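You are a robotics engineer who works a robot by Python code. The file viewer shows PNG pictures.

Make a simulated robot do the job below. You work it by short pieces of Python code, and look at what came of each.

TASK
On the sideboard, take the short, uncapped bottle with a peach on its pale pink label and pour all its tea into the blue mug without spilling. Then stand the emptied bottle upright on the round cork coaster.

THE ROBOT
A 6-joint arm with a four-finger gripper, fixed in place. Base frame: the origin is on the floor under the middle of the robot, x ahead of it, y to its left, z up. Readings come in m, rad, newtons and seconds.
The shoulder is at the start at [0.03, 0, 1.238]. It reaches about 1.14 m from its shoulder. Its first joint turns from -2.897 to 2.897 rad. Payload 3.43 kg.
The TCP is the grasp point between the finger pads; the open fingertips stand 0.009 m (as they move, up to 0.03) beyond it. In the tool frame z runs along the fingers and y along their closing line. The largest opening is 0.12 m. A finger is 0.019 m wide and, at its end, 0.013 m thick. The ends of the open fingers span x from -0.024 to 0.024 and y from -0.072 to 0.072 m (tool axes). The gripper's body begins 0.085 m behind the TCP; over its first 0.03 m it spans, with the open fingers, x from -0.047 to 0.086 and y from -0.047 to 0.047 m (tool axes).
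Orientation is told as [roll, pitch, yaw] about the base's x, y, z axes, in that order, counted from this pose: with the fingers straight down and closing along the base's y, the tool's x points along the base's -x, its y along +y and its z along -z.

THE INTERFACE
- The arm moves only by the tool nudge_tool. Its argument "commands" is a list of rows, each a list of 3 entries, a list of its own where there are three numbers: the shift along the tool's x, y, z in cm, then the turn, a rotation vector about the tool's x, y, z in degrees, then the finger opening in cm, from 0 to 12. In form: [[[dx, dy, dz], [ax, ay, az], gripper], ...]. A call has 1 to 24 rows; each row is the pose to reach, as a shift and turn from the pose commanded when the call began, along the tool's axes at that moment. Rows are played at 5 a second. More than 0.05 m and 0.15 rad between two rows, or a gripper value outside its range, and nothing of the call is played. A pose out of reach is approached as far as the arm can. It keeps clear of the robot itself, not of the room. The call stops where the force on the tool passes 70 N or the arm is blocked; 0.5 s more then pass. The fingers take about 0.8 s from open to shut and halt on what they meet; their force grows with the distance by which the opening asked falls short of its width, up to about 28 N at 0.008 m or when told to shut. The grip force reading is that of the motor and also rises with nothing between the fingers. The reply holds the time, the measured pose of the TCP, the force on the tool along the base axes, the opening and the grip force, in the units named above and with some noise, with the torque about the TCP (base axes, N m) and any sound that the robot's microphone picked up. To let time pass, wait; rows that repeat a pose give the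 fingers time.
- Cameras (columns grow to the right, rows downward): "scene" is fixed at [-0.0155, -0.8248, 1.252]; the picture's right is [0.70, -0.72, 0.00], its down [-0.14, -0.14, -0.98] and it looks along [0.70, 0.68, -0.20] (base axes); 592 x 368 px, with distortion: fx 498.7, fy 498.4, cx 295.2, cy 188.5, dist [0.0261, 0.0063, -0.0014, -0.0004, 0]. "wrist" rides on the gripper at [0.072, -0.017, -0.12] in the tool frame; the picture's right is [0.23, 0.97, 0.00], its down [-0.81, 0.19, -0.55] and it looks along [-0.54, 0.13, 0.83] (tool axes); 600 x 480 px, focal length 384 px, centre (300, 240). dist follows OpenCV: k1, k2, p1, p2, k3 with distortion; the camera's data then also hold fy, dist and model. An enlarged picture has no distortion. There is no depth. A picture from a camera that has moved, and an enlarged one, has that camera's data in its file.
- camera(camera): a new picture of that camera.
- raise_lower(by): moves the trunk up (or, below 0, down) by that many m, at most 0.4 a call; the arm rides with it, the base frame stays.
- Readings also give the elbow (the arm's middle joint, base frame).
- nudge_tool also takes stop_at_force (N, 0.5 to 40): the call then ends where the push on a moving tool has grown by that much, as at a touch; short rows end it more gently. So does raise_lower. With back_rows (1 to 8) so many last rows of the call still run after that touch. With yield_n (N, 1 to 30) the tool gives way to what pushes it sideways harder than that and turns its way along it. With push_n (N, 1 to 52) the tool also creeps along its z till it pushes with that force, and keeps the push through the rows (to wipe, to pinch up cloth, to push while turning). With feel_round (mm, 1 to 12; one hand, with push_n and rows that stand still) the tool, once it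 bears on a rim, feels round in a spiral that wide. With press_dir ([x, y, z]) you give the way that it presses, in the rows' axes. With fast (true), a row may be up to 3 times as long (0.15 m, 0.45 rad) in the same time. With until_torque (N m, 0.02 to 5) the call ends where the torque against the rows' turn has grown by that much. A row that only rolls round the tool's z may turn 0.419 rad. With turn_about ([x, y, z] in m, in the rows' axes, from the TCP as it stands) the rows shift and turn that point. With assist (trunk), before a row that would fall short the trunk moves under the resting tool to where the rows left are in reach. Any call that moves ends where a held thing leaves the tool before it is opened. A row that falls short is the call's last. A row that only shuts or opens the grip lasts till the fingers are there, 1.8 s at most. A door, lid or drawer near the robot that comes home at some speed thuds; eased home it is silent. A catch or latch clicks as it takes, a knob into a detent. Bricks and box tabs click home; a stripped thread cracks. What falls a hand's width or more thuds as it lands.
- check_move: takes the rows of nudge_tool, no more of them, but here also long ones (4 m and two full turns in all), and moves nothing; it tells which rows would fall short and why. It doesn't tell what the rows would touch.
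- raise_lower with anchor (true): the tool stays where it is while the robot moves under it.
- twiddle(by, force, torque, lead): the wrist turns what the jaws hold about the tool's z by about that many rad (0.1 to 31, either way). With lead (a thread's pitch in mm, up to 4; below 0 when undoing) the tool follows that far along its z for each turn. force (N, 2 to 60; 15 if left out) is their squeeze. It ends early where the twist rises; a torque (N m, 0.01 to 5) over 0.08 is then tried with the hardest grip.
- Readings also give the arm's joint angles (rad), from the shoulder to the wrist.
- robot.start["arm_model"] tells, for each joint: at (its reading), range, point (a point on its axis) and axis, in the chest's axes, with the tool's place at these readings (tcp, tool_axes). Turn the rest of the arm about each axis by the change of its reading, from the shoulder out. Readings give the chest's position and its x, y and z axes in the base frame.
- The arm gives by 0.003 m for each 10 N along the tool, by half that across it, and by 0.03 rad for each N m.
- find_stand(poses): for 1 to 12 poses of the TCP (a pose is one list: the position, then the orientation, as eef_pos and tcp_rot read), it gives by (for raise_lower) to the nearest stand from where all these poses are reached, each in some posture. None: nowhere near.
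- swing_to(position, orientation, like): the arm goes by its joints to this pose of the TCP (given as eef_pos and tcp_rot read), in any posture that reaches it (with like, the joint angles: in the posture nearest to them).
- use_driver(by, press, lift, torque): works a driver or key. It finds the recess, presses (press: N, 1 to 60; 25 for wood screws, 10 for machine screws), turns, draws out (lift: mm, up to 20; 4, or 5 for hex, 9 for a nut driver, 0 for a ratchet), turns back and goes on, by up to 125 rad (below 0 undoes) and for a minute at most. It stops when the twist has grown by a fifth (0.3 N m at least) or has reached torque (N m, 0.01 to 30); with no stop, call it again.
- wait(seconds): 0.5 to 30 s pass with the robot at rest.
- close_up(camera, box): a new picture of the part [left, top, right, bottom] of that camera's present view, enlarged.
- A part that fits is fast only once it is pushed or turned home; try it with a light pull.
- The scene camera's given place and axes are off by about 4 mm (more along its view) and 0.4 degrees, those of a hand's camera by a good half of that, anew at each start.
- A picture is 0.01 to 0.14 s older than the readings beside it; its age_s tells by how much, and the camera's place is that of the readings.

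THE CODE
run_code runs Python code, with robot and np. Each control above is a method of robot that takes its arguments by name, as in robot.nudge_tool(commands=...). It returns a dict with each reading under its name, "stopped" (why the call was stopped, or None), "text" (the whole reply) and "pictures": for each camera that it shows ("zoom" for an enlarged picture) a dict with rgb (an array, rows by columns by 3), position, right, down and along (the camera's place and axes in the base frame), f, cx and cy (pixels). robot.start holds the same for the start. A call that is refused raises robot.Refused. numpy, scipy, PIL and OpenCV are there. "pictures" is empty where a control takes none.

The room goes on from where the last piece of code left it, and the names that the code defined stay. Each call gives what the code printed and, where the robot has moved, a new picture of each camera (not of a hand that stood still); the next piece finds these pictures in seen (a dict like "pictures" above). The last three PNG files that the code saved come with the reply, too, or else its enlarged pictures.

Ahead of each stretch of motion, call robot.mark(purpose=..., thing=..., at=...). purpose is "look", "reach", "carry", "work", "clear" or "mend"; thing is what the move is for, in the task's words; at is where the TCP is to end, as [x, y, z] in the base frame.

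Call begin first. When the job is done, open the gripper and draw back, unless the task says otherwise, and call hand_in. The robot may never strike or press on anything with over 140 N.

Request:
begin()

```text
The code runs in /workdir/runs/start0.
clock: 0.0
eef_pos: [0.2388, -0.3679, 1.2619]
tcp_rot: [0.0, 0.001, 0.0]
force: [0.5, -1.5, 0.7]
ft_torque: [0.01, 0.0, 0.04]
grip_width: 0.1195
grasp_force: 0.0
joint angles: [1.058, -0.082, 0.0, 1.963, 0.0, 1.571, -1.056]
elbow: [0.012, 0.03, 1.651]
trunk travel left (down, up): [-0.225, 0.315]
chest position: [0.0015, -0.0012, 1.2373]
chest axes: [[1.0, -0.0002, -0.001], [0.0002, 1.0, 0.0006], [0.001, -0.0006, 1.0]]
at 0 s; pictures: scene, wrist
```

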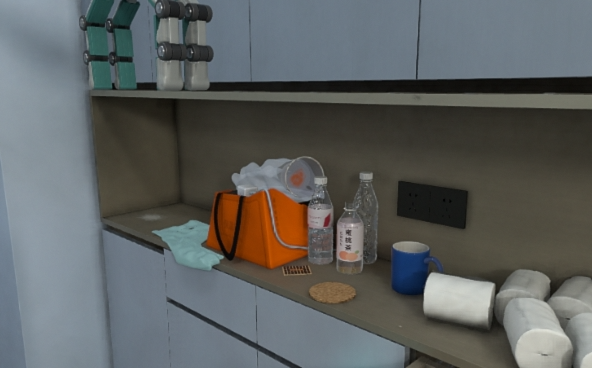

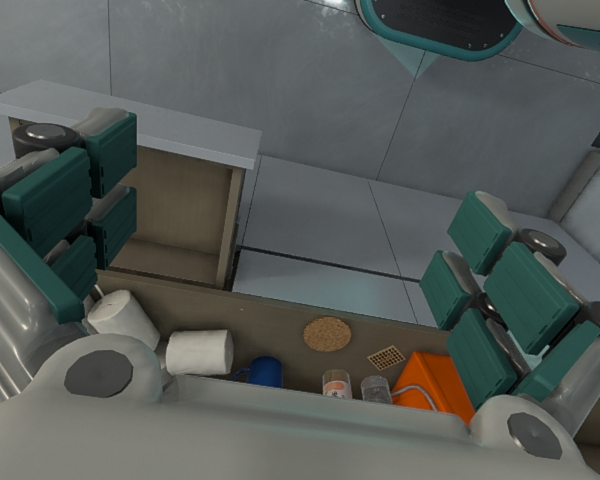

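```python
import pprint
s=robot.start
for k,v in s.items():
    if k!='pictures': print(k, v)
for k,p in s['pictures'].items():
    print(k,{a:b for a,b in p.items() if a!='rgb'})
r=robot.close_up(camera='scene',box=[290,160,460,310])
print({a:b for a,b in r['pictures']['zoom'].items() if a!='rgb'}, r['pictures']['zoom']['rgb'].shape)
r=robot.close_up(camera='wrist',box=[220,290,440,420])
print({a:b for a,b in r['pictures']['zoom'].items() if a!='rgb'}, r['pictures']['zoom']['rgb'].shape)
```

```text
stopped None
text clock: 0.0
eef_pos: [0.2388, -0.3679, 1.2619]
tcp_rot: [0.0, 0.001, 0.0]
force: [0.5, -1.5, 0.7]
ft_torque: [0.01, 0.0, 0.04]
grip_width: 0.1195
grasp_force: 0.0
joint angles: [1.058, -0.082, 0.0, 1.963, 0.0, 1.571, -1.056]
elbow: [0.012, 0.03, 1.651]
trunk travel left (down, up): [-0.225, 0.315]
chest position: [0.0015, -0.0012, 1.2373]
chest axes: [[1.0, -0.0002, -0.001], [0.0002, 1.0, 0.0006], [0.001, -0.0006, 1.0]]
clock 0.0
eef_pos [0.2388, -0.3679, 1.2619]
tcp_rot [0.0, 0.001, 0.0]
force [0.5, -1.5, 0.7]
ft_torque [0.01, 0.0, 0.04]
grip_width 0.1195
grasp_force 0.0
joint angles [1.058, -0.082, 0.0, 1.963, 0.0, 1.571, -1.056]
elbow [0.012, 0.03, 1.651]
trunk travel left (down, up) [-0.225, 0.315]
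chest position [0.0015, -0.0012, 1.2373]
chest axes [[1.0, -0.0002, -0.001], [0.0002, 1.0, 0.0006], [0.001, -0.0006, 1.0]]
arm_model {'at': [1.0568, -0.08186, 0.0, 1.96402, 0.0, 1.5708, -1.05662], 'range': [[-2.86234, 2.86234], [-0.90757, 1.46608], [0.0, 0.0], [0.48869, 2.9147], [-2.86234, 2.86234], [-2.00713, 2.00713], [-3.00197, 3.00197]], 'point': [[0.0289, 0.0006, -0.1742], [0.0287, 0.0007, 0.0008], [0.0236, 0.0097, 0.1251], [0.0116, 0.0306, 0.4153], [0.1861, -0.2784, 0.2686], [0.2353, -0.3655, 0.2687], [0.2354, -0.3655, 0.2037]], 'axis': [[0.001, -0.0006, -1.0], [0.0, 0.0, 0.0], [0.0, 0.0, 0.0], [0.0, 0.0, 0.0], [0.4916, -0.8708, 0.001], [0.8708, 0.4916, 0.0005], [0.001, -0.0006, -1.0]], 'slides': [False, False, False, False, False, False, False], 'tcp': [0.2355, -0.3656, 0.0257], 'tool_axes': [[-1.0, 0.0002, -0.001], [0.0002, 1.0, -0.0006], [0.001, -0.0006, -1.0]]}
scene {'position': array([-0.0155, -0.8248,  1.252 ]), 'right': array([ 0.6966, -0.7175,  0.    ]), 'down': array([-0.145 , -0.1408, -0.9794]), 'along': array([ 0.7026,  0.6822, -0.2022]), 'f': 498.7, 'cx': 295.2, 'cy': 188.5, 'fy': 498.4, 'dist': array([ 0.0261,  0.0063, -0.0014, -0.0004,  0.    ]), 'model': 'radial', 'age_s': 0.107}
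wrist {'position': array([ 0.1653, -0.3849,  1.3807]), 'right': array([-0.2291,  0.9734, -0.0021]), 'down': array([0.8114, 0.1922, 0.5521]), 'along': array([ 0.5377,  0.1248, -0.8338]), 'f': 383.5, 'cx': 300.0, 'cy': 240.0, 'age_s': 0.094}
{'position': array([-0.0155, -0.8248,  1.252 ]), 'right': array([ 0.6966, -0.7175,  0.    ]), 'down': array([-0.145 , -0.1408, -0.9794]), 'along': array([ 0.7026,  0.6822, -0.2022]), 'f': 1241.2, 'cx': 97.9, 'cy': 70.8, 'age_s': 0.107} (373, 592, 3)
{'position': array([ 0.1653, -0.3849,  1.3807]), 'right': array([-0.2291,  0.9734, -0.0021]), 'down': array([0.8114, 0.1922, 0.5521]), 'along': array([ 0.5377,  0.1248, -0.8338]), 'f': 1046.0, 'cx': 218.2, 'cy': -73.6, 'age_s': 0.094} (480, 600, 3)
at 0 s; pictures: 002_zoom.png, 003_zoom.png
```

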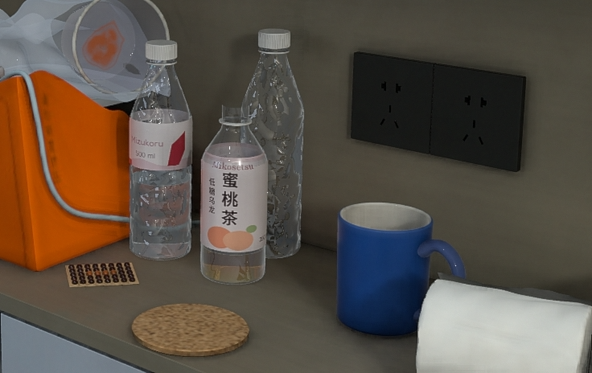

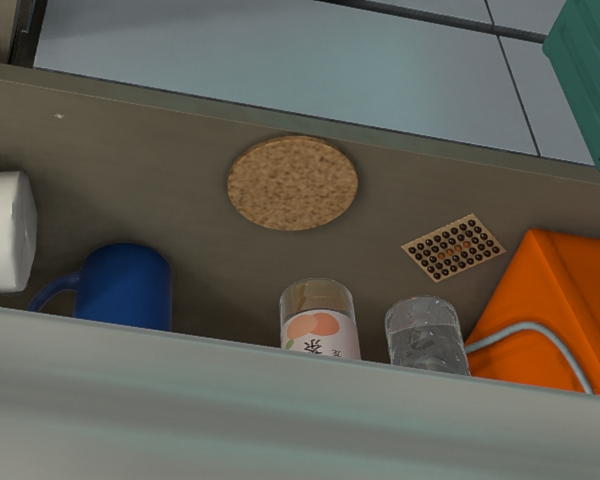

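```python
import cv2
from PIL import Image
from scipy.spatial.transform import Rotation as Rot
def ray(p,u,v):
    x=(u-p['cx'])/p['f']; y=(v-p['cy'])/p.get('fy',p['f'])
    if 'dist' in p:
        K=np.array([[p['f'],0,p['cx']],[0,p.get('fy',p['f']),p['cy']],[0,0,1]])
        x,y=cv2.undistortPoints(np.array([[[u,v]]],float),K,np.array(p['dist']))[0,0]
    d=np.array(p['along'])+x*np.array(p['right'])+y*np.array(p['down'])
    return np.array(p['position']),d/np.linalg.norm(d)
def proj(p,P):
    P=np.atleast_2d(P)-np.array(p['position'])
    z=P@p['along']; x=P@p['right']/z; y=P@p['down']/z
    if 'dist' in p:
        k1,k2,p1,p2,k3=p['dist']; r2=x*x+y*y; g=1+k1*r2+k2*r2*r2+k3*r2**3
        x,y=x*g+2*p1*x*y+p2*(r2+2*x*x), y*g+p1*(r2+2*y*y)+2*p2*x*y
    return np.c_[p['cx']+p['f']*x,p['cy']+p.get('fy',p['f'])*y]
def tri(*rs):
    A=np.zeros((3,3));b=np.zeros(3)
    for o,d in rs:
        M=np.eye(3)-np.outer(d,d);A+=M;b+=M@o
    P=np.linalg.solve(A,b)
    return P,[np.linalg.norm(np.cross(P-o,d)) for o,d in rs]
def onz(p,u,v,z):
    o,d=ray(p,u,v); return o+d*(z-o[2])/d[2]
def onx(p,u,v,x):
    o,d=ray(p,u,v); return o+d*(x-o[0])/d[0]
np.set_printoptions(precision=4,suppress=True)
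S0=s['pictures']['scene'];W0=s['pictures']['wrist']
zs=robot.close_up(camera='scene',box=[290,160,460,310])['pictures']['zoom']
zw=robot.close_up(camera='wrist',box=[220,290,440,420])['pictures']['zoom']
print('coaster',tri(ray(zs,191,328),ray(zw,293,184)))
print('card',tri(ray(zs,102,273),ray(zw,454,247)))
zb=robot.close_up(camera='scene',box=[305,195,400,285])['pictures']['zoom']
zm=robot.close_up(camera='scene',box=[380,230,478,305])['pictures']['zoom']
zall=robot.close_up(camera='scene',box=[280,50,592,368])['pictures']['zoom']
```

```text
coaster (array([ 0.7446, -0.193 ,  0.824 ]), [np.float64(0.0032928119278742567), np.float64(0.00329281192787424)])
card (array([ 0.7864, -0.0473,  0.8229]), [np.float64(0.003717064099647619), np.float64(0.003717064099647619)])
at 0 s; pictures: 006_zoom.png, 007_zoom.png, 008_zoom.png
```

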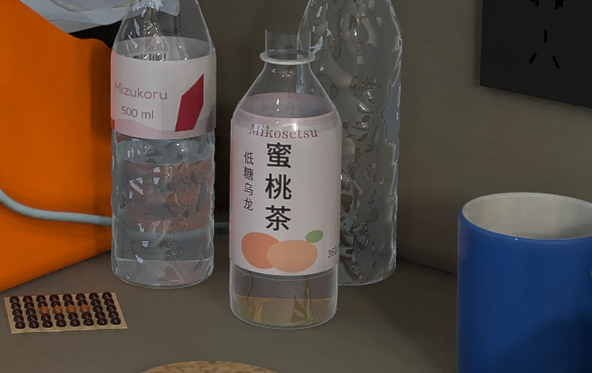

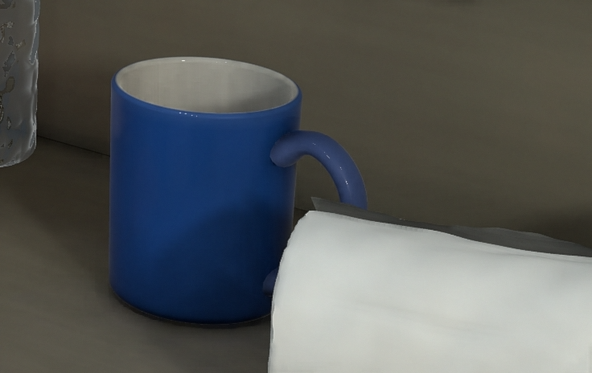

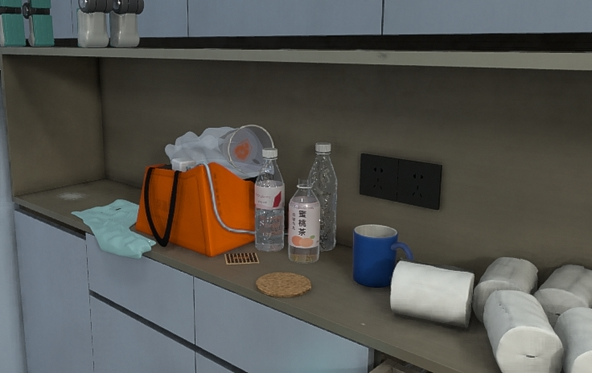

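```python
Z=0.821
print('front edge scene',[onz(S0,u,v,Z) for u,v in [(104,224),(250,280),(400,341),(470,368)]])
print('front edge wrist',[onz(zw,u,v,Z) for u,v in [(0,81),(300,131),(599,185)]],[onz(zw,u,v,Z) for u,v in [(0,63),(300,113),(599,165)]])
print('back edge',[onz(zb,u,v,Z) for u,v in [(400,262),(455,275)]], onz(S0,181,204,Z))
print('bottle base', onz(zb,283,309,Z), onz(zb,230,305,Z),onz(zb,337,309,Z), onz(zb,285,331,Z))
print('water base', onz(zb,162,270,Z),onz(zb,110,268,Z),onz(zb,214,270,Z))
print('back bottle', onz(zb,355,268,Z),onz(zb,397,268,Z),onz(zb,355,286,Z))
print('mug base',onz(zm,200,290,Z),onz(zm,110,283,Z),onz(zm,205,326,Z))
print('wrist bottle', onz(zw,316,279,Z),' mug',onz(zw,125,243,Z),' water',onz(zw,421,296,Z))
for u,v in [(228,184),(358,184),(295,136),(291,231)]: print('co',onz(zw,u,v,Z+.004))
for u,v in [(132,326),(250,330),(190,303),(190,352)]: print('co',onz(zs,u,v,Z+.004))
for x in [.66,.68,.7,.72]:
  print(x,[onx(S0,u,v,x) for u,v in [(92,96),(92,90),(591,109),(591,94),(591,78)]])
def big(p,box,k,name):
    im=Image.fromarray(p['rgb']).crop(box); im=im.resize((im.width*k,im.height*k),Image.BICUBIC); im.save(name)
z1=robot.close_up(camera='scene',box=[320,196,380,236])['pictures']['zoom']
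z2=robot.close_up(camera='scene',box=[320,240,380,280])['pictures']['zoom']
z3=robot.close_up(camera='wrist',box=[300,355,400,410])['pictures']['zoom']
```

```text
front edge scene [array([0.6604, 0.675 , 0.821 ]), array([ 0.6761, -0.0108,  0.821 ]), array([ 0.6761, -0.4045,  0.821 ]), array([ 0.6805, -0.5276,  0.821 ])]
front edge wrist [array([ 0.6905, -0.422 ,  0.821 ]), array([ 0.6884, -0.201 ,  0.821 ]), array([0.6904, 0.0374, 0.821 ])] [array([ 0.6737, -0.424 ,  0.821 ]), array([ 0.671 , -0.2059,  0.821 ]), array([0.6703, 0.0282, 0.821 ])]
back edge [array([ 0.9979, -0.1333,  0.821 ]), array([ 1.0019, -0.1706,  0.821 ])] [0.9826 0.7346 0.821 ]
bottle base [ 0.8846 -0.1313  0.821 ] [ 0.8683 -0.1053  0.821 ] [ 0.9063 -0.1537  0.821 ] [ 0.8584 -0.1533  0.821 ]
water base [ 0.8853 -0.0379  0.821 ] [ 0.8659 -0.0128  0.821 ] [ 0.9073 -0.0605  0.821 ]
back bottle [ 0.9699 -0.1199  0.821 ] [ 0.9877 -0.1383  0.821 ] [ 0.9444 -0.1386  0.821 ]
mug base [ 0.8866 -0.2946  0.821 ] [ 0.8658 -0.2621  0.821 ] [ 0.8548 -0.3165  0.821 ]
wrist bottle [ 0.8476 -0.1425  0.821 ]  mug [ 0.8402 -0.3041  0.821 ]  water [ 0.8484 -0.0509  0.821 ]
co [ 0.7509 -0.2406  0.825 ]
co [ 0.728  -0.1443  0.825 ]
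co [ 0.6904 -0.2045  0.825 ]
co [ 0.7911 -0.1798  0.825 ]
co [ 0.7166 -0.1545  0.825 ]
co [ 0.7799 -0.2318  0.825 ]
co [ 0.7901 -0.1572  0.825 ]
co [ 0.7109 -0.2236  0.825 ]
0.66 [array([0.66  , 0.6833, 1.219 ]), array([0.66  , 0.6798, 1.2367]), array([ 0.66  , -0.6562,  1.2234]), array([ 0.66  , -0.6543,  1.2407]), array([ 0.66  , -0.6522,  1.2591])]
0.68 [array([0.68  , 0.728 , 1.2181]), array([0.68  , 0.7244, 1.2363]), array([ 0.68  , -0.6512,  1.2225]), array([ 0.68  , -0.6492,  1.2404]), array([ 0.68  , -0.6471,  1.2593])]
0.7 [array([0.7   , 0.7726, 1.2171]), array([0.7   , 0.7689, 1.2358]), array([ 0.7   , -0.6463,  1.2217]), array([ 0.7   , -0.6442,  1.2401]), array([ 0.7   , -0.642 ,  1.2595])]
0.72 [array([0.72  , 0.8173, 1.2161]), array([0.72  , 0.8135, 1.2354]), array([ 0.72  , -0.6413,  1.2208]), array([ 0.72  , -0.6391,  1.2397]), array([ 0.72  , -0.6369,  1.2597])]
at 0 s; pictures: 009_zoom.png, 010_zoom.png, 011_zoom.png
```

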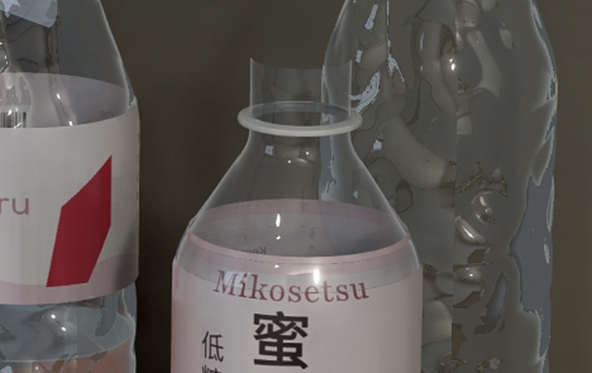

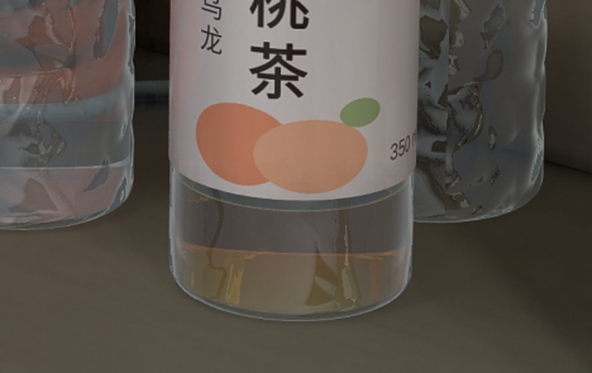

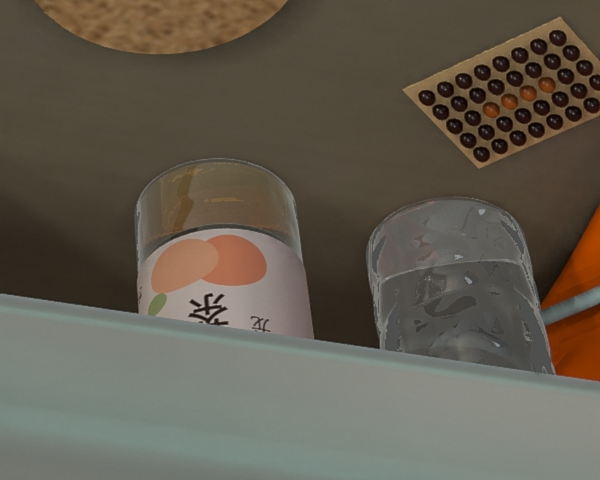

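```python
from scipy.optimize import least_squares
am=s['arm_model']
q0=np.array(am['at']); pts=np.array(am['point']); ax=np.array(am['axis'],float)
ax[1]=ax[5]; ax[3]=ax[5]; ax[2]=[0,0,1]
ax/=np.linalg.norm(ax,axis=1)[:,None]
rng=np.array(am['range'])
chest=np.array(s['chest position'])
def fk(q,ch=None,allp=False):
    ch=chest if ch is None else ch
    R=np.eye(3);t=np.zeros(3);P=[]
    for i in range(7):
        P.append(R@pts[i]+t+ch)
        Ri=Rot.from_rotvec(ax[i]*(q[i]-q0[i])).as_matrix()
        t=R@(pts[i]-Ri@pts[i])+t; R=R@Ri
    p=R@np.array(am['tcp'])+t+ch; Rt=R@np.array(am['tool_axes']).T
    return (p,Rt,np.array(P)) if allp else (p,Rt)
R0=np.diag([-1.,1,-1])
def rpy2R(r): return Rot.from_euler('xyz',r).as_matrix()@R0
def R2rpy(R): return Rot.from_matrix(R@R0.T).as_euler('xyz')
def ik(p,R,qi,ch=None):
    idx=[0,1,3,4,5,6]
    def f(x):
        q=np.zeros(7);q[idx]=x;pp,RR=fk(q,ch)
        return np.r_[pp-p,0.3*Rot.from_matrix(RR@R.T).as_rotvec()]
    r=least_squares(f,np.array(qi,float)[idx]);q=np.zeros(7);q[idx]=r.x
    return q,np.linalg.norm(r.fun)
def side(yaw,pitch=0,roll=0):
    a,b=np.radians([yaw,pitch])
    z=np.array([np.cos(a)*np.cos(b),np.sin(a)*np.cos(b),-np.sin(b)])
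    y=np.array([np.sin(a),-np.cos(a),0]); x=np.cross(y,z)
    return np.c_[x,y,z]@Rot.from_rotvec([0,0,np.radians(roll)]).as_matrix()
print(side(0))
for name,p,R in [('pre',[.70,-.22,.93],side(25,5)),('grasp',[.882,-.133,.895],side(25,0)),('p0',[.87,-.2,.92],side(12,0,0)),('p90',[.87,-.2,.96],side(12,0,90)),('p135',[.87,-.23,1.01],side(12,0,135)),('coaster',[.745,-.193,.90],side(20,0))]:
    for qi in ([.3,.6,0,1.6,-2.3,1,0],[.3,.6,0,1.6,2.3,1,0],[.3,.6,0,1.6,.6,-1,2.5],[.3,.6,0,1.6,-.6,-1,-2.5]):
        q,e=ik(np.array(p),R,qi); print(name,q,round(e,4))
```

```text
[[ 0.  0.  1.]
 [ 0. -1.  0.]
 [ 1.  0.  0.]]
pre [ 0.6203  1.1776  0.      1.6012 -4.3511  1.1872  0.6274] 0.0
pre [0.6203 1.1776 0.     1.6012 1.9321 1.1872 0.6274] 0.0
pre [ 0.6203  1.1774  0.      1.6011 -1.2095 -1.1871  3.7692] 0.0
pre [ 0.6203  1.1774  0.      1.6011 -1.2095 -1.1871 -2.514 ] 0.0
grasp [ 0.3562  1.4355  0.      1.1261 -4.1584  0.9926  0.724 ] 0.0
grasp [0.3562 1.4355 0.     1.1261 2.1248 0.9926 0.724 ] 0.0
grasp [ 0.3563  1.4353  0.      1.1261 -1.0168 -0.9926  3.8657] 0.0
grasp [ 0.3563  1.4353  0.      1.1261 -1.0168 -0.9926 -2.4175] 0.0
p0 [ 0.3933  1.3503  0.      1.25   -3.9501  0.901   0.5769] 0.0
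p0 [0.3933 1.3503 0.     1.25   2.3331 0.901  0.5769] 0.0
p0 [ 0.3934  1.3502  0.      1.2499 -0.8086 -0.9009  3.7186] 0.0
p0 [ 0.3934  1.3502  0.      1.2499 -0.8086 -0.9009 -2.5646] 0.0
p90 [ 0.3932  1.2647  0.      1.3128 -3.9634  0.8853  2.1689] 0.0
p90 [0.3932 1.2647 0.     1.3128 2.3198 0.8853 2.1689] 0.0
p90 [ 0.3934  1.2645  0.      1.3128 -0.8219 -0.8852  5.3106] 0.0
p90 [ 0.3934  1.2645  0.      1.3128 -0.8219 -0.8852 -0.9725] 0.0
p135 [ 0.4352  1.1786  0.      1.3372 -0.9043 -0.8702 -0.0985] 0.0
p135 [ 0.435   1.1787  0.      1.3372  2.2374  0.8703 -3.2403] 0.0
p135 [0.435  1.1787 0.     1.3372 2.2374 0.8703 3.0429] 0.0
p135 [ 0.4352  1.1786  0.      1.3372 -0.9043 -0.8702 -0.0985] 0.0
coaster [ 0.5153  1.2978  0.      1.5052 -4.1161  1.1665  0.5254] 0.0
coaster [0.5153 1.2978 0.     1.5052 2.1671 1.1665 0.5254] 0.0
coaster [ 0.5154  1.2977  0.      1.5051 -0.9746 -1.1664  3.6672] 0.0
coaster [ 0.5154  1.2977  0.      1.5051 -0.9746 -1.1664 -2.616 ] 0.0
at 0 s; pictures: none, as the robot has not moved
```

```python
def circ(c,r,z,n=200):
    t=np.linspace(0,2*np.pi,n); return np.c_[c[0]+r*np.cos(t),c[1]+r*np.sin(t),np.full(n,z)]
def dcirc(p,c,r,z,uv):
    pr=proj(p,circ(c,r,z,1500)); return np.array([np.min(np.linalg.norm(pr-np.array(a),axis=1)) for a in uv])/p['f']*1000
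def dsil(p,c,r,uv):
    out=[]
    for u,v in uv:
        o,d=ray(p,u,v); d2=d[:2]/np.linalg.norm(d[:2]); w=np.array(c)-o[:2]
        out.append((abs(d2[0]*w[1]-d2[1]*w[0])-r)*1000)
    return np.array(out)
f=lambda x:np.r_[dsil(z2,x[:2],x[2],[(169,100),(418,100)]),dsil(z1,x[:2],x[2],[(171,330),(423,330)]),dsil(z3,x[:2],x[2],[(139,280),(311,310)])]
rb=least_squares(f,[.882,-.133,.033]);print('bottle',rb.x,rb.fun)
f=lambda x:np.r_[dsil(zm,x[:2],x[2],[(111,120),(110,270),(300,120),(294,210)]),dsil(zw,x[:2],x[2],[(75,310),(172,320)])]
rm=least_squares(f,[.882,-.296,.04]);print('mug',rm.x,rm.fun)
f=lambda x:np.r_[dsil(zb,x[:2],x[2],[(111,100),(216,100)]),dsil(z3,x[:2],x[2],[(378,330),(549,350)])]
rw=least_squares(f,[.882,-.04,.033]);print('water',rw.x,rw.fun)
def hz(p,u,v,c):
    o,d=ray(p,u,v); t=((np.array(c)-o[:2])@d[:2])/(d[:2]@d[:2]); P=o+t*d; return P[2],np.linalg.norm(P[:2]-c)
for uv in [(250,58),(351,60),(238,118),(362,121),(250,140),(190,225),(173,265)]: print(uv,hz(z1,*uv,rb.x[:2]))
for uv in [(172,270),(412,272),(170,170),(416,172)]: print(uv,hz(z2,*uv,rb.x[:2]))
for uv in [(112,78),(301,92),(110,283)]: print(uv,hz(zm,*uv,rm.x[:2]))
print('watertop',hz(zs,160,43,rw.x[:2]))
zr=robot.close_up(camera='scene',box=[400,250,592,368])['pictures']['zoom']
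zr2=robot.close_up(camera='wrist',box=[80,270,290,400])['pictures']['zoom']
```

```text
bottle [ 0.8854 -0.1303  0.0315] [-0.1117  0.0568  0.1805  0.0058 -0.0633 -0.068 ]
mug [ 0.8847 -0.2944  0.0388] [ 1.0565 -1.1533  0.1353 -0.2178  0.0839  0.0954]
water [ 0.8865 -0.0365  0.0311] [ 0.2548  0.2304 -0.2326 -0.2527]
(250, 58) (np.float64(0.9857342866600496), np.float64(0.01322193065466948))
(351, 60) (np.float64(0.985885575581624), np.float64(0.011842755699242933))
(238, 118) (np.float64(0.9702338131988478), np.float64(0.015903507095143144))
(362, 121) (np.float64(0.9703286849367405), np.float64(0.014953157786345478))
(250, 140) (np.float64(0.9646198106096424), np.float64(0.012797004795849512))
(190, 225) (np.float64(0.9422453739936214), np.float64(0.02739916786788671))
(173, 265) (np.float64(0.9317228359666951), np.float64(0.03149244023612081))
(172, 270) (np.float64(0.8209352200931601), np.float64(0.029885881193839333))
(412, 272) (np.float64(0.8230711716041805), np.float64(0.03132375339029269))
(170, 170) (np.float64(0.847975662885442), np.float64(0.030850083497378906))
(416, 172) (np.float64(0.8499863281629283), np.float64(0.03160603108276406))
(112, 78) (np.float64(0.9154645132944876), np.float64(0.040145173015494445))
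(301, 92) (np.float64(0.9153387287423598), np.float64(0.038674517058984795))
(110, 283) (np.float64(0.8216300572423123), np.float64(0.03739910853117461))
watertop (np.float64(1.0327888156105693), np.float64(0.001945060335480519))
at 0 s; pictures: 012_zoom.png, 013_zoom.png
```

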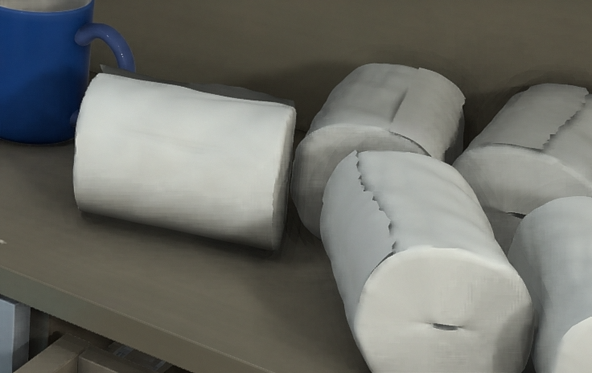

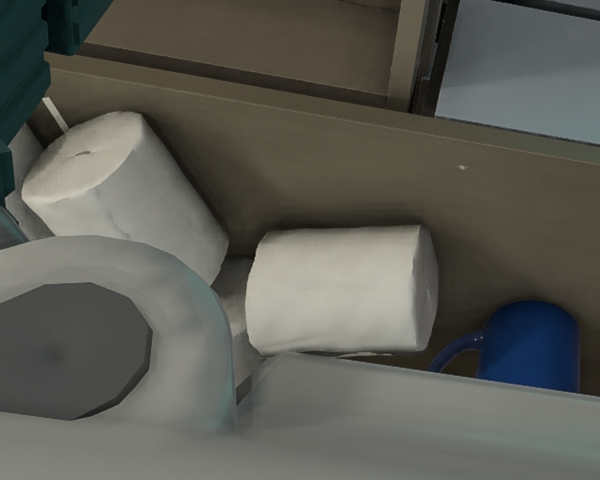

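```python
print('roll',onz(zr2,425,290,Z+.045),onz(zr2,255,290,Z+.045),onz(zr,82,143,Z+.045),onz(zr,285,178,Z+.045))
print('roll near edge',onz(zr2,420,226,Z+.02),onz(zr2,268,231,Z+.02))
print('roll2',tri(ray(zr,445,326),ray(zr2,83,152)))
print('drawer',onz(W0,260,130,.79),onz(W0,255,167,.79),onz(W0,228,290,.79))
zg=robot.close_up(camera='scene',box=[65,0,235,105])['pictures']['zoom']
qs=np.array(s['joint angles'])
B=np.array([.8854,-.1303])
for yaw in (0,35,40):
  for pitch in (0,8):
    R=side(yaw,pitch); p=np.r_[B,.895]
    q,e=ik(p,R,[.3,1,0,1.4,-1,-1,-2.5]); print(yaw,pitch,q,round(e,4))
R=side(35,8);p=np.r_[B,.895]-0.17*R[:,2]+[0,0,.03]
qe,e=ik(p,R,[.3,1,0,1.4,-1,-1,-2.5]);print(p,qe)
for t in np.linspace(0,1,11):
    pp,RR,P=fk(qs+(qe-qs)*t,allp=True); print(round(t,1),pp,'cam',pp+RR@[.09,-.017,-.12],'wr',P[5])
print(robot.find_stand(poses=[list(p)+list(R2rpy(R))])['text'])
```

```text
roll [ 0.7925 -0.3847  0.866 ] [ 0.8201 -0.5005  0.866 ] [ 0.7874 -0.3887  0.866 ] [ 0.8246 -0.4971  0.866 ]
roll near edge [ 0.7573 -0.3967  0.841 ] [ 0.787 -0.5    0.841]
roll2 (array([ 0.7209, -0.6167,  0.8618]), [np.float64(0.00280163984950886), np.float64(0.002801639849508991)])
drawer [ 0.3611 -0.4039  0.79  ] [ 0.4234 -0.4013  0.79  ] [ 0.6979 -0.4104  0.79  ]
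0 0 [ 0.2087  1.3731  0.      1.2944 -0.2912 -0.8058 -2.9364] 0.0
0 8 [ 0.2079  1.3015  0.      1.3441 -0.3452 -0.6489 -2.8914] 0.0
35 0 [ 0.3891  1.492   0.      0.9851 -1.2256 -1.1066 -2.2469] 0.0
35 8 [ 0.3863  1.4193  0.      1.045  -1.359  -1.0176 -2.1708] 0.0
40 0 [ 0.4038  1.5267  0.      0.9031 -1.3132 -1.1746 -2.1691] 0.0
40 8 [ 0.4009  1.4526  0.      0.9671 -1.4461 -1.0953 -2.1038] 0.0
[ 0.7475 -0.2269  0.9487] [ 0.611   1.1959  0.      1.3992 -1.447  -1.2162 -2.2802]
0.0 [ 0.2367 -0.3673  1.2635] cam [ 0.1465 -0.384   1.3834] wr [ 0.2364 -0.367   1.5065]
0.1 [ 0.2728 -0.4534  1.2402] cam [ 0.1885 -0.456   1.3654] wr [ 0.2746 -0.3927  1.4754]
0.2 [ 0.3219 -0.5288  1.2247] cam [ 0.243  -0.5193  1.3531] wr [ 0.3139 -0.4135  1.4385]
0.3 [ 0.3864 -0.5858  1.2135] cam [ 0.3114 -0.5664  1.343 ] wr [ 0.3536 -0.4288  1.396 ]
0.4 [ 0.465  -0.6175  1.2011] cam [ 0.3912 -0.5904  1.33  ] wr [ 0.3925 -0.4381  1.3481]
0.5 [ 0.5517 -0.6182  1.1823] cam [ 0.4758 -0.5869  1.309 ] wr [ 0.4296 -0.4412  1.2955]
0.6 [ 0.6367 -0.5858  1.1532] cam [ 0.5553 -0.5551  1.2766] wr [ 0.4638 -0.438   1.2387]
0.7 [ 0.7084 -0.5221  1.1124] cam [ 0.6192 -0.4987  1.232 ] wr [ 0.494  -0.4284  1.1782]
0.8 [ 0.7553 -0.4336  1.0616] cam [ 0.6586 -0.4258  1.1772] wr [ 0.5192 -0.4127  1.1148]
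0.9 [ 0.7694 -0.3309  1.005 ] cam [ 0.6688 -0.347   1.1164] wr [ 0.5383 -0.3914  1.0493]
1.0 [ 0.7475 -0.2269  0.9487] cam [ 0.6507 -0.2739  1.0545] wr [ 0.5504 -0.3649  0.9824]
by: 0.0
at 0 s; pictures: scene, wrist, 014_zoom.png
```

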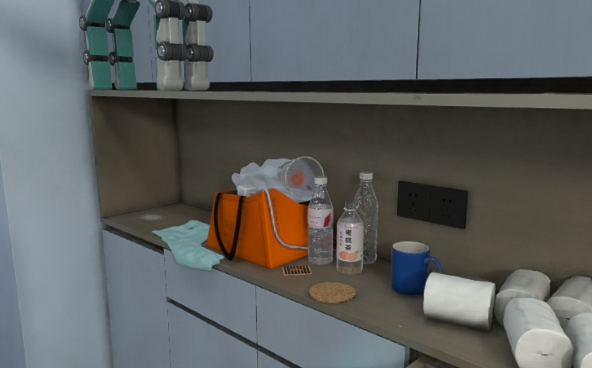

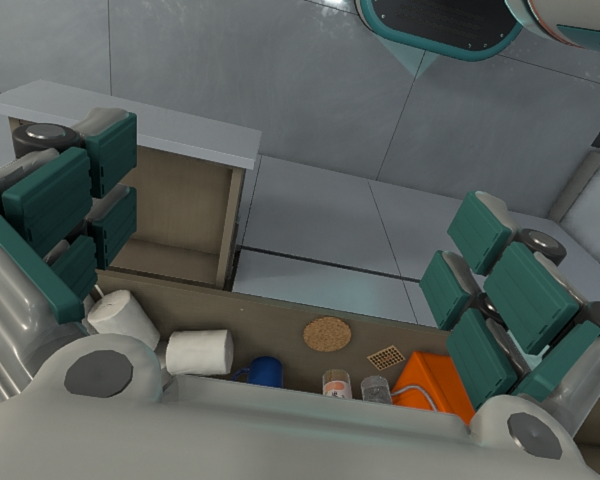

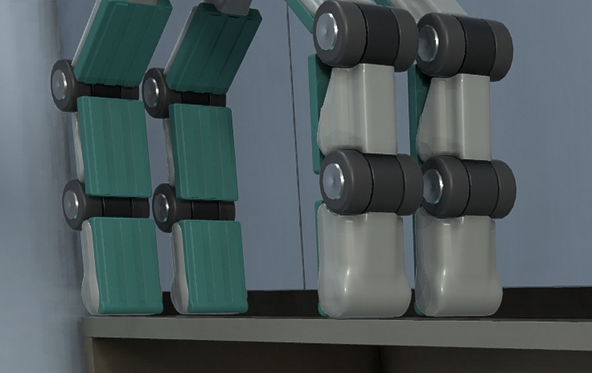

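```python
R=side(32,8);p=np.array([.61,-.315,.98])
qe,e=ik(p,R,[.3,1,0,1.4,-1,-1,-2.5]);print(p,qe,e)
for t in np.linspace(0,1,11):
    pp,RR,P=fk(qs+(qe-qs)*t,allp=True); print(round(t,1),pp,'cam',pp+RR@[.09,-.017,-.12],'wr',P[5])
robot.mark(purpose='reach',thing='short uncapped peach tea bottle',at=p.tolist())
r=robot.swing_to(position=p.tolist(),orientation=R2rpy(R).tolist(),like=qe.tolist())
print(r['text'])
```

```text
[ 0.61  -0.315  0.98 ] [ 0.8663  1.0653  0.      1.6059 -1.5669 -1.369  -2.3489] 8.713822238563083e-14
0.0 [ 0.2367 -0.3673  1.2635] cam [ 0.1465 -0.384   1.3834] wr [ 0.2364 -0.367   1.5065]
0.1 [ 0.2565 -0.4565  1.2378] cam [ 0.1731 -0.4562  1.3637] wr [ 0.261  -0.3929  1.4723]
0.2 [ 0.2862 -0.5361  1.2227] cam [ 0.21   -0.5214  1.3522] wr [ 0.2852 -0.4155  1.4337]
0.3 [ 0.3307 -0.5987  1.2134] cam [ 0.2602 -0.5722  1.3442] wr [ 0.3084 -0.4344  1.3911]
0.4 [ 0.3902 -0.6376  1.2034] cam [ 0.3225 -0.602   1.3335] wr [ 0.3302 -0.4492  1.3447]
0.5 [ 0.4599 -0.6474  1.1864] cam [ 0.391  -0.6063  1.3143] wr [ 0.3502 -0.4598  1.295 ]
0.6 [ 0.5304 -0.6257  1.1585] cam [ 0.4561 -0.5844  1.2832] wr [ 0.3678 -0.4658  1.2424]
0.7 [ 0.5901 -0.5738  1.1193] cam [ 0.5069 -0.5396  1.2405] wr [ 0.3826 -0.4671  1.1874]
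0.8 [ 0.6276 -0.4976  1.0721] cam [ 0.5348 -0.4797  1.1898] wr [ 0.3942 -0.4636  1.1306]
0.9 [ 0.6351 -0.407   1.0233] cam [ 0.5355 -0.415   1.1365] wr [ 0.4021 -0.4554  1.0725]
1.0 [ 0.61  -0.315  0.98 ] cam [ 0.5108 -0.3569  1.0858] wr [ 0.4059 -0.4425  1.0138]
clock: 6.2
eef_pos: [0.6092, -0.3141, 0.9805]
tcp_rot: [0.0, 1.435, -2.584]
force: [0.9, 0.1, 0.4]
ft_torque: [0.02, -0.01, -0.01]
grip_width: 0.1195
grasp_force: 0.2
joint angles: [0.867, 1.201, 0.0, 2.908, -1.707, -1.426, -1.553]
elbow: [0.2837, -0.2989, 1.3906]
trunk travel left (down, up): [-0.225, 0.315]
chest position: [0.0031, -0.0022, 1.2376]
chest axes: [[1.0, 0.0, -0.0026], [0.0, 1.0, 0.0017], [0.0026, -0.0017, 1.0]]
at 6 s; pictures: scene, wrist
```

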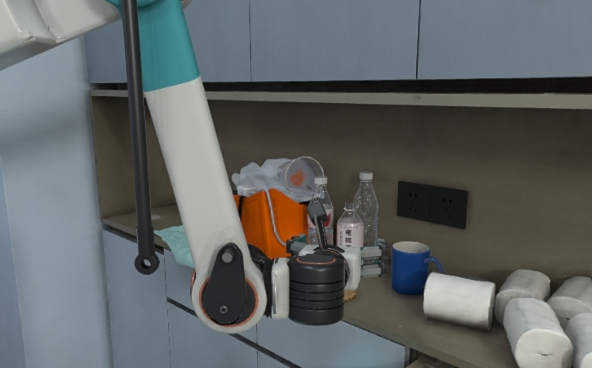

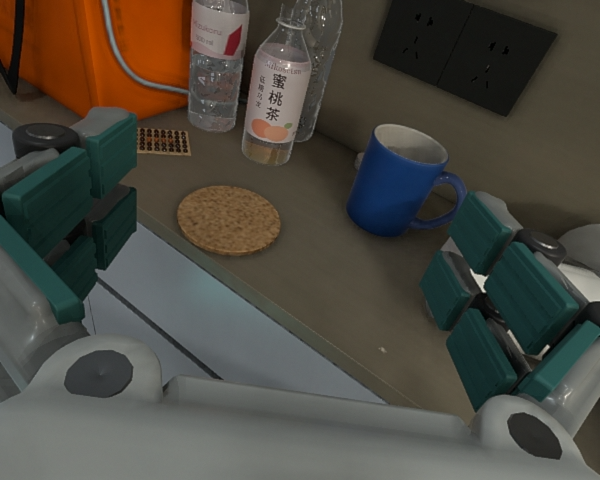

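```python
W1=seen['wrist']; print({a:b for a,b in W1.items() if a!='rgb'})
wb=robot.close_up(camera='wrist',box=[150,0,370,176])['pictures']['zoom']
wm=robot.close_up(camera='wrist',box=[330,110,490,250])['pictures']['zoom']
wc=robot.close_up(camera='wrist',box=[160,165,300,275])['pictures']['zoom']
def fk(q,ch=None,allp=False):
    ch=np.array([.003,-.002,1.2376]) if ch is None else ch
    R1=Rot.from_rotvec([0,0,-q[0]]).as_matrix()
    sh=ch+[.0287,.0007,.0008]
    el=sh+R1@(.416*np.array([np.sin(q[1]),0,np.cos(q[1])]))
    fe=el+R1@(.384*np.array([np.sin(q[3]),0,np.cos(q[3])]))
    wr=fe+R1@[.1,0,0]
    Rw=R1@Rot.from_rotvec([q[4],0,0]).as_matrix()@Rot.from_rotvec([0,q[5]-np.pi/2,0]).as_matrix()@Rot.from_rotvec([0,0,-q[6]]).as_matrix()@R0
    p=wr+.243*Rw[:,2]
    return (p,Rw,np.array([sh,el,fe,wr])) if allp else (p,Rw)
print(fk(r['joint angles'],allp=True),rpy2R(r['tcp_rot']))
qn=np.array(r['joint angles'])
for name,p,R in [('grasp',[.885,-.13,.895],side(38,8)),('lift',[.86,-.16,.95],side(30,8)),('p0',[.87,-.2,.92],side(8,8,0)),('p90',[.88,-.2,.96],side(8,0,90)),('p135',[.88,-.23,1.01],side(8,-6,135)),('coaster',[.745,-.193,.90],side(20,8))]:
    q,e=ik(np.array(p),R,qn); print(name,q,round(e,4))
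```

```text
{'position': array([ 0.5073, -0.3582,  1.0653]), 'right': array([ 0.5411, -0.8094,  0.228 ]), 'down': array([-0.4572, -0.5107, -0.7281]), 'along': array([ 0.7058,  0.2898, -0.6465]), 'f': 383.5, 'cx': 300.0, 'cy': 240.0, 'age_s': 0.112}
(array([ 0.6092, -0.3136,  0.9825]), array([[ 0.113 ,  0.5294,  0.8408],
       [ 0.0728, -0.8484,  0.5244],
       [ 0.9909,  0.002 , -0.1344]]), array([[ 0.0317, -0.0013,  1.2384],
       [ 0.2827, -0.297 ,  1.3888],
       [ 0.3402, -0.3648,  1.0152],
       [ 0.4049, -0.441 ,  1.0152]])) [[ 0.1149  0.5291  0.8407]
 [ 0.0716 -0.8485  0.5243]
 [ 0.9908  0.     -0.1354]]
grasp [ 0.3952  1.5321  0.      2.5833 -1.7307 -1.0639 -1.4927] 0.0
lift [ 0.4229  1.3574  0.      2.6735 -1.7423 -0.9535 -1.4709] 0.0
p0 [ 0.3692  1.389   0.      2.7845 -1.8516 -0.526  -1.3263] 0.0
p90 [ 0.3655  1.3813  0.      2.7626 -1.5708 -0.5051 -0.    ] 0.0
p135 [ 0.4068  1.3378  0.      2.7166 -1.3712 -0.5553  0.6152] 0.0
coaster [ 0.5123  1.3867  0.      3.0111 -1.7539 -0.8697 -1.4519] 0.0
at 6 s; pictures: 019_zoom.png, 020_zoom.png, 021_zoom.png
```

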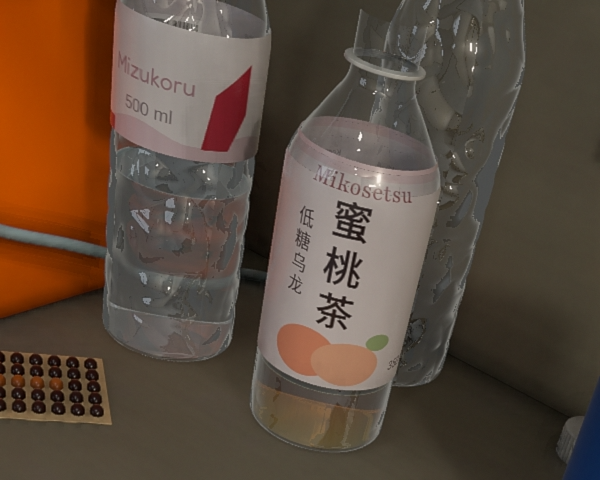

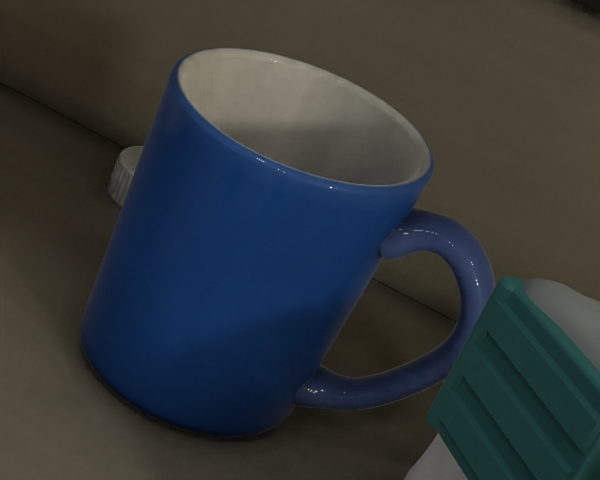

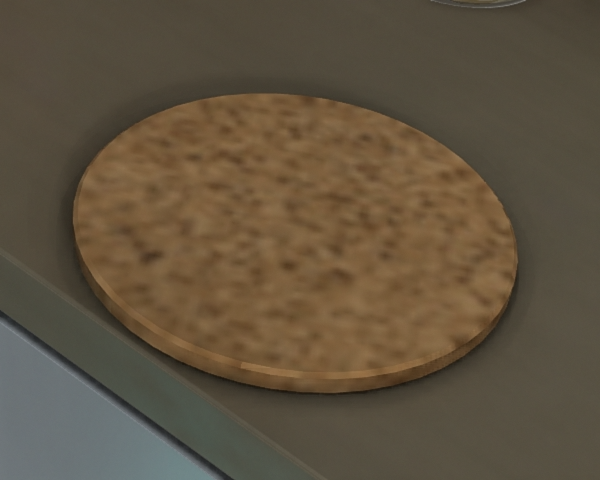

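```python
wm_rim=[(177,66),(190,53),(222,48),(270,54),(320,68),(370,92),(410,122),(431,152),(428,178),(405,190),(365,192),(320,184),(270,166),(220,137),(185,101)]
zm_rim=[(113,78),(130,63),(180,57),(230,60),(275,72),(300,90),(285,107),(240,115),(190,114),(140,102)]
f=lambda x:np.r_[dcirc(wm,x[:2],x[2],x[3],wm_rim)*.42,dcirc(zm,x[:2],x[2],x[3],zm_rim)*.3,
   dsil(wm,x[:2],x[2],[(160,110),(130,195),(95,290),(395,232),(340,330)]),dsil(zw,x[:2],x[2],[(75,310),(172,320)])*.7]
o=least_squares(f,[.885,-.294,.04,.915],diff_step=1e-3);print('mug',o.x,o.fun.round(1))
f=lambda x:np.r_[dsil(wb,x[:2],x[2],[(283,165),(258,345),(439,185),(396,370)]),dsil(z2,x[:2],x[2],[(169,100),(418,100)])*.3,dsil(z3,x[:2],x[2],[(139,280),(311,310)])]
o=least_squares(f,[.885,-.13,.0315]);print('bottle',o.x,o.fun.round(1)); Bc=o.x[:2]
f=lambda x:np.r_[dsil(wb,x[:2],x[2],[(115,20),(110,125),(271,40),(257,150)]),dsil(zb,x[:2],x[2],[(111,100),(216,100)])*.3,dsil(z3,x[:2],x[2],[(378,330),(549,350)])]
o=least_squares(f,[.885,-.04,.0315]);print('water',o.x,o.fun.round(1))
wc_top=[(74,213),(90,163),(140,120),(200,99),(265,93),(340,103),(410,127),(470,165),(508,215),(517,260),(490,322),(430,361),(340,378),(240,366),(150,328),(95,275)]
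zw_top=[(228,184),(358,184),(291,231),(245,217),(340,214),(250,151),(335,151)]
zs_top=[(132,324),(250,329),(190,303),(190,351),(150,309),(230,311)]
f=lambda x:np.r_[dcirc(wc,x[:2],x[2],x[3],wc_top)*.38,dcirc(zw,x[:2],x[2],x[3],zw_top)*.5,dcirc(zs,x[:2],x[2],x[3],zs_top)*.3]
o=least_squares(f,[.743,-.193,.05,.826],diff_step=1e-3);print('coaster',o.x,o.fun.round(1))
print('card corner',tri(ray(wb,111,424),ray(z3,403,90)),tri(ray(wb,111,424),ray(zb,127,328)))
print('speck',tri(ray(W1,382,350),ray(zw,59,116)))
for uv in [(360,8),(345,52),(425,72),(285,155),(439,175),(251,405),(381,425)]: print(uv,hz(wb,*uv,Bc))
print('ring',tri(ray(wb,385,63),ray(z1,300,120)))
print('base front',onz(wb,310,451,.821))
for dz in (-.15,-.2):
  for name,p,R in [('now',r['eef_pos'],side(32,8)),('grasp',[.885,-.13,.895],side(38,8)),('p0',[.87,-.2,.92],side(8,8,0)),('p135',[.88,-.23,1.01],side(8,-6,135)),('coaster',[.745,-.193,.90],side(32,8)),('back',[.64,-.26,.95],side(32,8))]:
    q,e=ik(np.array(p),R,qn,np.array([.003,-.002,1.2376+dz])); print(dz,name,q,round(e,4))
```

```text
mug [ 0.8786 -0.2892  0.0391  0.9142] [ 1.   1.5  0.8  0.3  0.4  0.2  0.2  0.7  0.6  0.1  0.3  0.6  0.6  0.4
  0.1  1.2  0.1  0.3  0.7  1.1  2.1  0.8  0.1  0.4  0.8  0.9  0.  -0.5
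 -1.5 -1.7  3.8 -4.5]
bottle [ 0.8548 -0.1406  0.0294] [ 0.6  0.1 -1.5 -0.8 -2.8  3.6  1.3  0.2]
water [ 0.8598 -0.0494  0.0296] [ 0.2  0.4 -0.5 -0.4 -2.1  2.6  0.1  0.1]
coaster [ 0.7321 -0.1935  0.0472  0.8381] [0.1 0.6 0.8 0.8 0.7 0.3 0.1 0.1 0.3 0.8 1.  0.8 0.8 0.9 0.6 0.6 2.2 0.3
 0.9 0.1 1.9 3.3 1.1 1.5 3.7 1.1 2.  2.1 0.2]
card corner (array([ 0.7791, -0.0939,  0.8347]), [np.float64(0.0007835562079642059), np.float64(0.0007835562079644287)]) (array([ 0.7983, -0.0821,  0.8211]), [np.float64(0.0046036294178433464), np.float64(0.004603629417843541)])
speck (array([ 0.7643, -0.3723,  0.7678]), [np.float64(0.0035201195734727484), np.float64(0.0035201195734726903)])
(360, 8) (np.float64(0.9919861684878681), np.float64(0.012135073282687137))
(345, 52) (np.float64(0.9779021545007658), np.float64(0.014594870858593066))
(425, 72) (np.float64(0.9783679376928267), np.float64(0.013852052723650749))
(285, 155) (np.float64(0.9402805742717539), np.float64(0.029746035825034933))
(439, 175) (np.float64(0.9467812839540408), np.float64(0.02699228639367757))
(251, 405) (np.float64(0.8365258169485468), np.float64(0.028707982767675604))
(381, 425) (np.float64(0.8407361124613819), np.float64(0.02789601940273849))
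ring (array([ 0.9375, -0.089 ,  0.9553]), [np.float64(0.0016889185820632812), np.float64(0.0016889185820633161)])
base front [ 0.8523 -0.142   0.821 ]
-0.15 now [ 0.8674  0.8541  0.      2.7012 -1.7119 -1.4273 -1.5505] 0.0
-0.15 grasp [ 0.3952  1.2077  0.      2.4987 -1.7307 -1.0639 -1.4927] 0.0
-0.15 p0 [ 0.3692  1.0579  0.      2.6511 -1.8516 -0.526  -1.3263] 0.0
-0.15 p135 [ 0.4068  1.0182  0.      2.5661 -1.3712 -0.5553  0.6152] 0.0
-0.15 coaster [ 0.5599  1.0592  0.      2.7732 -1.7258 -1.1232 -1.5033] 0.0
-0.15 back [ 0.7626  0.9072  0.      2.7924 -1.7148 -1.3236 -1.5353] 0.0
-0.2 now [ 0.8674  0.7434  0.      2.6065 -1.7119 -1.4273 -1.5505] 0.0
-0.2 grasp [ 0.3952  1.1102  0.      2.4447 -1.7307 -1.0639 -1.4927] 0.0
-0.2 p0 [ 0.3692  0.9538  0.      2.5813 -1.8516 -0.526  -1.3263] 0.0
-0.2 p135 [ 0.4068  0.9198  0.      2.4924 -1.3712 -0.5553  0.6152] 0.0
-0.2 coaster [ 0.5599  0.9471  0.      2.7023 -1.7258 -1.1232 -1.5033] 0.0
-0.2 back [ 0.7626  0.7899  0.      2.7015 -1.7148 -1.3236 -1.5353] 0.0
at 6 s; pictures: none, as the robot has not moved
```

```python
wcard=robot.close_up(camera='wrist',box=[115,100,215,180])['pictures']['zoom']
wsock=robot.close_up(camera='wrist',box=[360,0,570,140])['pictures']['zoom']
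ssock=robot.close_up(camera='scene',box=[385,170,485,235])['pictures']['zoom']
```

```text
at 6 s; pictures: 022_zoom.png, 023_zoom.png, 024_zoom.png
```

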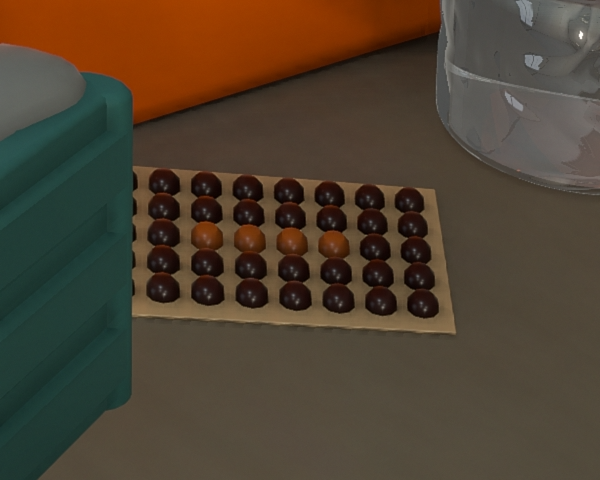

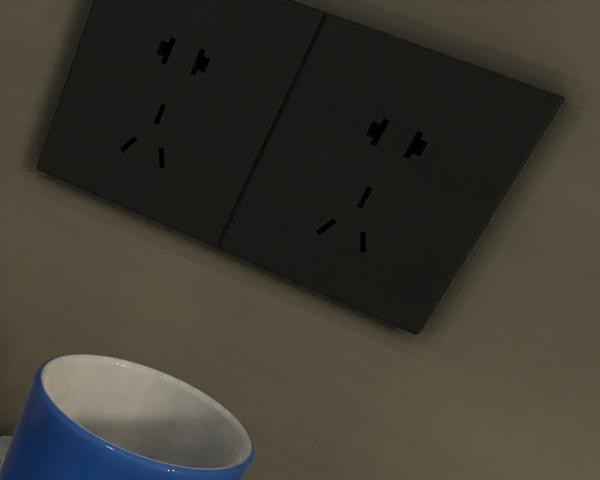

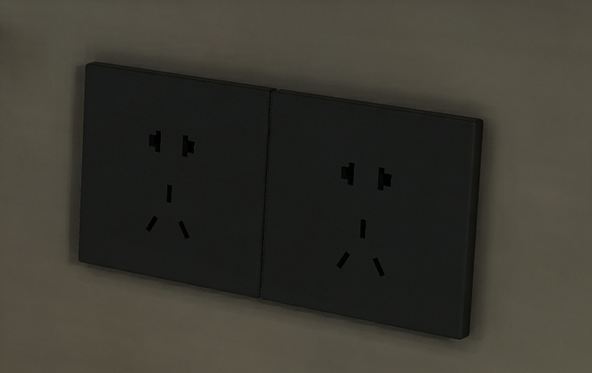

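```python
def adj(p,dp,dr,local):
    A=np.c_[p['right'],p['down'],p['along']]
    q=dict((k,v) for k,v in p.items() if k!='rgb')
    U,_,Vt=np.linalg.svd(A);A=U@Vt
    if local: q['position']=np.array(p['position'])+A@dp; A=A@Rot.from_rotvec(dr).as_matrix()
    else: q['position']=np.array(p['position'])+dp; A=Rot.from_rotvec(dr).as_matrix()@A
    q['right'],q['down'],q['along']=A.T
    return q
def ecirc(p,c,r,z,uv):
    out=[]
    for u,v in uv:
        P=onz(p,u,v,z); w=P[:2]-c; t=np.arctan2(w[1],w[0])
        for it in range(3):
            a=proj(p,[[c[0]+r*np.cos(tt),c[1]+r*np.sin(tt),z] for tt in (t,t+1e-3)])
            T=(a[1]-a[0])/1e-3; e=np.array([u,v])-a[0]; t+=np.clip(e@T/(T@T),-.2,.2)
        out.append((e[0]*T[1]-e[1]*T[0])/np.linalg.norm(T))
    return np.array(out)
def esil(p,c,r,uv):
    return dsil(p,c,r,uv)/1000*p['f']/np.linalg.norm(np.r_[c,.88]-p['position'])
views={'S':[], }
PT={'c1':[('W1',wcard,455,334),('W0',z3,403,90),('S',zb,127,328)],
    'c2':[('W1',wcard,435,189),('W0',z3,479,167),('S',zb,116,293)],
    'c3':[('W0',z3,561,17),('S',zb,11,334)],
    's1':[('W1',wsock,160,114),('S',ssock,169,193)],
    's2':[('W1',wsock,365,197),('S',ssock,362.5,229)],
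    's3':[('W1',wsock,326,227),('S',ssock,343,260)],
    's4':[('W1',wsock,128.5,144),('S',ssock,152,223)],
    'ring':[('W1',wb,385,63),('S',z1,300,120)]}
CI={'mug':[('W1',wm,wm_rim),('S',zm,zm_rim)],'coaster':[('W1',wc,wc_top),('W0',zw,zw_top),('S',zs,zs_top)],
    'bbase':[('W1',wb,[(262,428),(285,443),(320,451),(355,448)]),('S',z2,[(190,296),(240,315),(290,320),(350,315),(395,297)]),('W0',z3,[(160,174),(190,161),(220,158),(255,165),(280,180)])]}
SI={'bottle':[('W1',wb,[(283,165),(258,345),(439,185),(396,370)]),('S',z2,[(169,100),(418,100)]),('S',z1,[(171,330),(423,330)]),('W0',z3,[(139,280),(311,310)])],
    'water':[('W1',wb,[(115,20),(110,125),(271,40),(257,150)]),('S',zb,[(111,100),(216,100)])]}
VW=['W0','W1']
def bundle():
    names=list(PT); x0=[np.zeros(12+6*len(VW))]
    for n in names: x0.append(tri(*[ray(p,u,v) for _,p,u,v in PT[n]])[0])
    x0.append([.88,-.29,.039,.915, .74,-.193,.05,.826, .88,-.13,.031, .88,-.04,.031, .821,.029])
    x0=np.concatenate(x0); nb=12+6*len(VW)
    def cam(x,k,p):
        if k=='S': return adj(p,x[0:3],x[3:6],True)
        i=12+6*VW.index(k); return adj(adj(p,x[6:9],x[9:12],True),x[i:i+3],x[i+3:i+6],False)
    def F(x):
        res=[x[0:3]/[.004,.004,.006],x[3:6]/.006,x[6:9]/.0025,x[9:12]/.004]
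        for i in range(len(VW)): res+=[x[12+6*i:15+6*i]/.0007,x[15+6*i:18+6*i]/.0015]
        for j,n in enumerate(names):
            P=x[nb+3*j:nb+3*j+3]
            for k,p,u,v in PT[n]: res.append((proj(cam(x,k,p),P)[0]-[u,v])/1.5)
        o=x[-16:]; zt=o[14]
        for n in ('c1','c2','c3'): res.append([(x[nb+3*names.index(n)+2]-zt-.001)/.0007])
        res.append([(o[7]-zt-.005)/.001]); j=names.index('ring'); res.append((x[nb+3*j:nb+3*j+2]-o[8:10])/.0005)
        for n,a in (('mug',o[0:4]),('coaster',o[4:8]),('bbase',np.r_[o[8:10],o[15],zt+.001])):
            for k,p,uv in CI[n]: res.append(ecirc(cam(x,k,p),a[:2],a[2],a[3],uv)/2.5)
        for n,a in (('bottle',o[8:11]),('water',o[11:14])):
            for k,p,uv in SI[n]: res.append(esil(cam(x,k,p),a[:2],a[2],uv)/1.5)
        return np.concatenate(res)
    o=least_squares(F,x0,x_scale=.003,loss='soft_l1',max_nfev=30)
    sd=np.sqrt(np.diag(np.linalg.inv(o.jac.T@o.jac)))
    print('cost',o.cost,len(o.fun),'cams',o.x[:nb])
    for n,sl in (('mug',slice(0,4)),('coaster',slice(4,8)),('bottle',slice(8,11)),('water',slice(11,14)),('top',slice(14,16))): print(n,o.x[-16:][sl],sd[-16:][sl])
    for j,n in enumerate(names): print(n,o.x[nb+3*j:nb+3*j+3])
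    return o.x,(lambda k,p:cam(o.x,k,p))
X,camf=bundle()
```

```text
cost 8.47823227013001 150 cams [-0.0017 -0.0005 -0.0002 -0.0007 -0.003   0.0056  0.0022  0.0008  0.0001
 -0.0022  0.0014 -0.0023  0.      0.0001  0.      0.0001 -0.0001  0.0001
  0.     -0.0001 -0.     -0.0003 -0.      0.0001]
mug [ 0.8769 -0.2916  0.0392  0.9145] [0.0046 0.0016 0.0005 0.0026]
coaster [ 0.7462 -0.1864  0.0497  0.8243] [0.0036 0.0021 0.0005 0.0034]
bottle [ 0.8776 -0.1289  0.0313] [0.0047 0.0025 0.0003]
water [ 0.881  -0.0337  0.0313] [0.0159 0.0138 0.0012]
top [0.819  0.0282] [0.0033 0.001 ]
c1 [ 0.7971 -0.0811  0.8198]
c2 [ 0.8331 -0.0386  0.8199]
c3 [ 0.7467 -0.0388  0.8198]
s1 [ 0.9888 -0.2256  0.9788]
s2 [ 0.9888 -0.3111  0.9786]
s3 [ 0.9893 -0.3035  0.9645]
s4 [ 0.9897 -0.2177  0.9646]
ring [ 0.8776 -0.1289  0.9705]
at 6 s; pictures: none, as the robot has not moved
```

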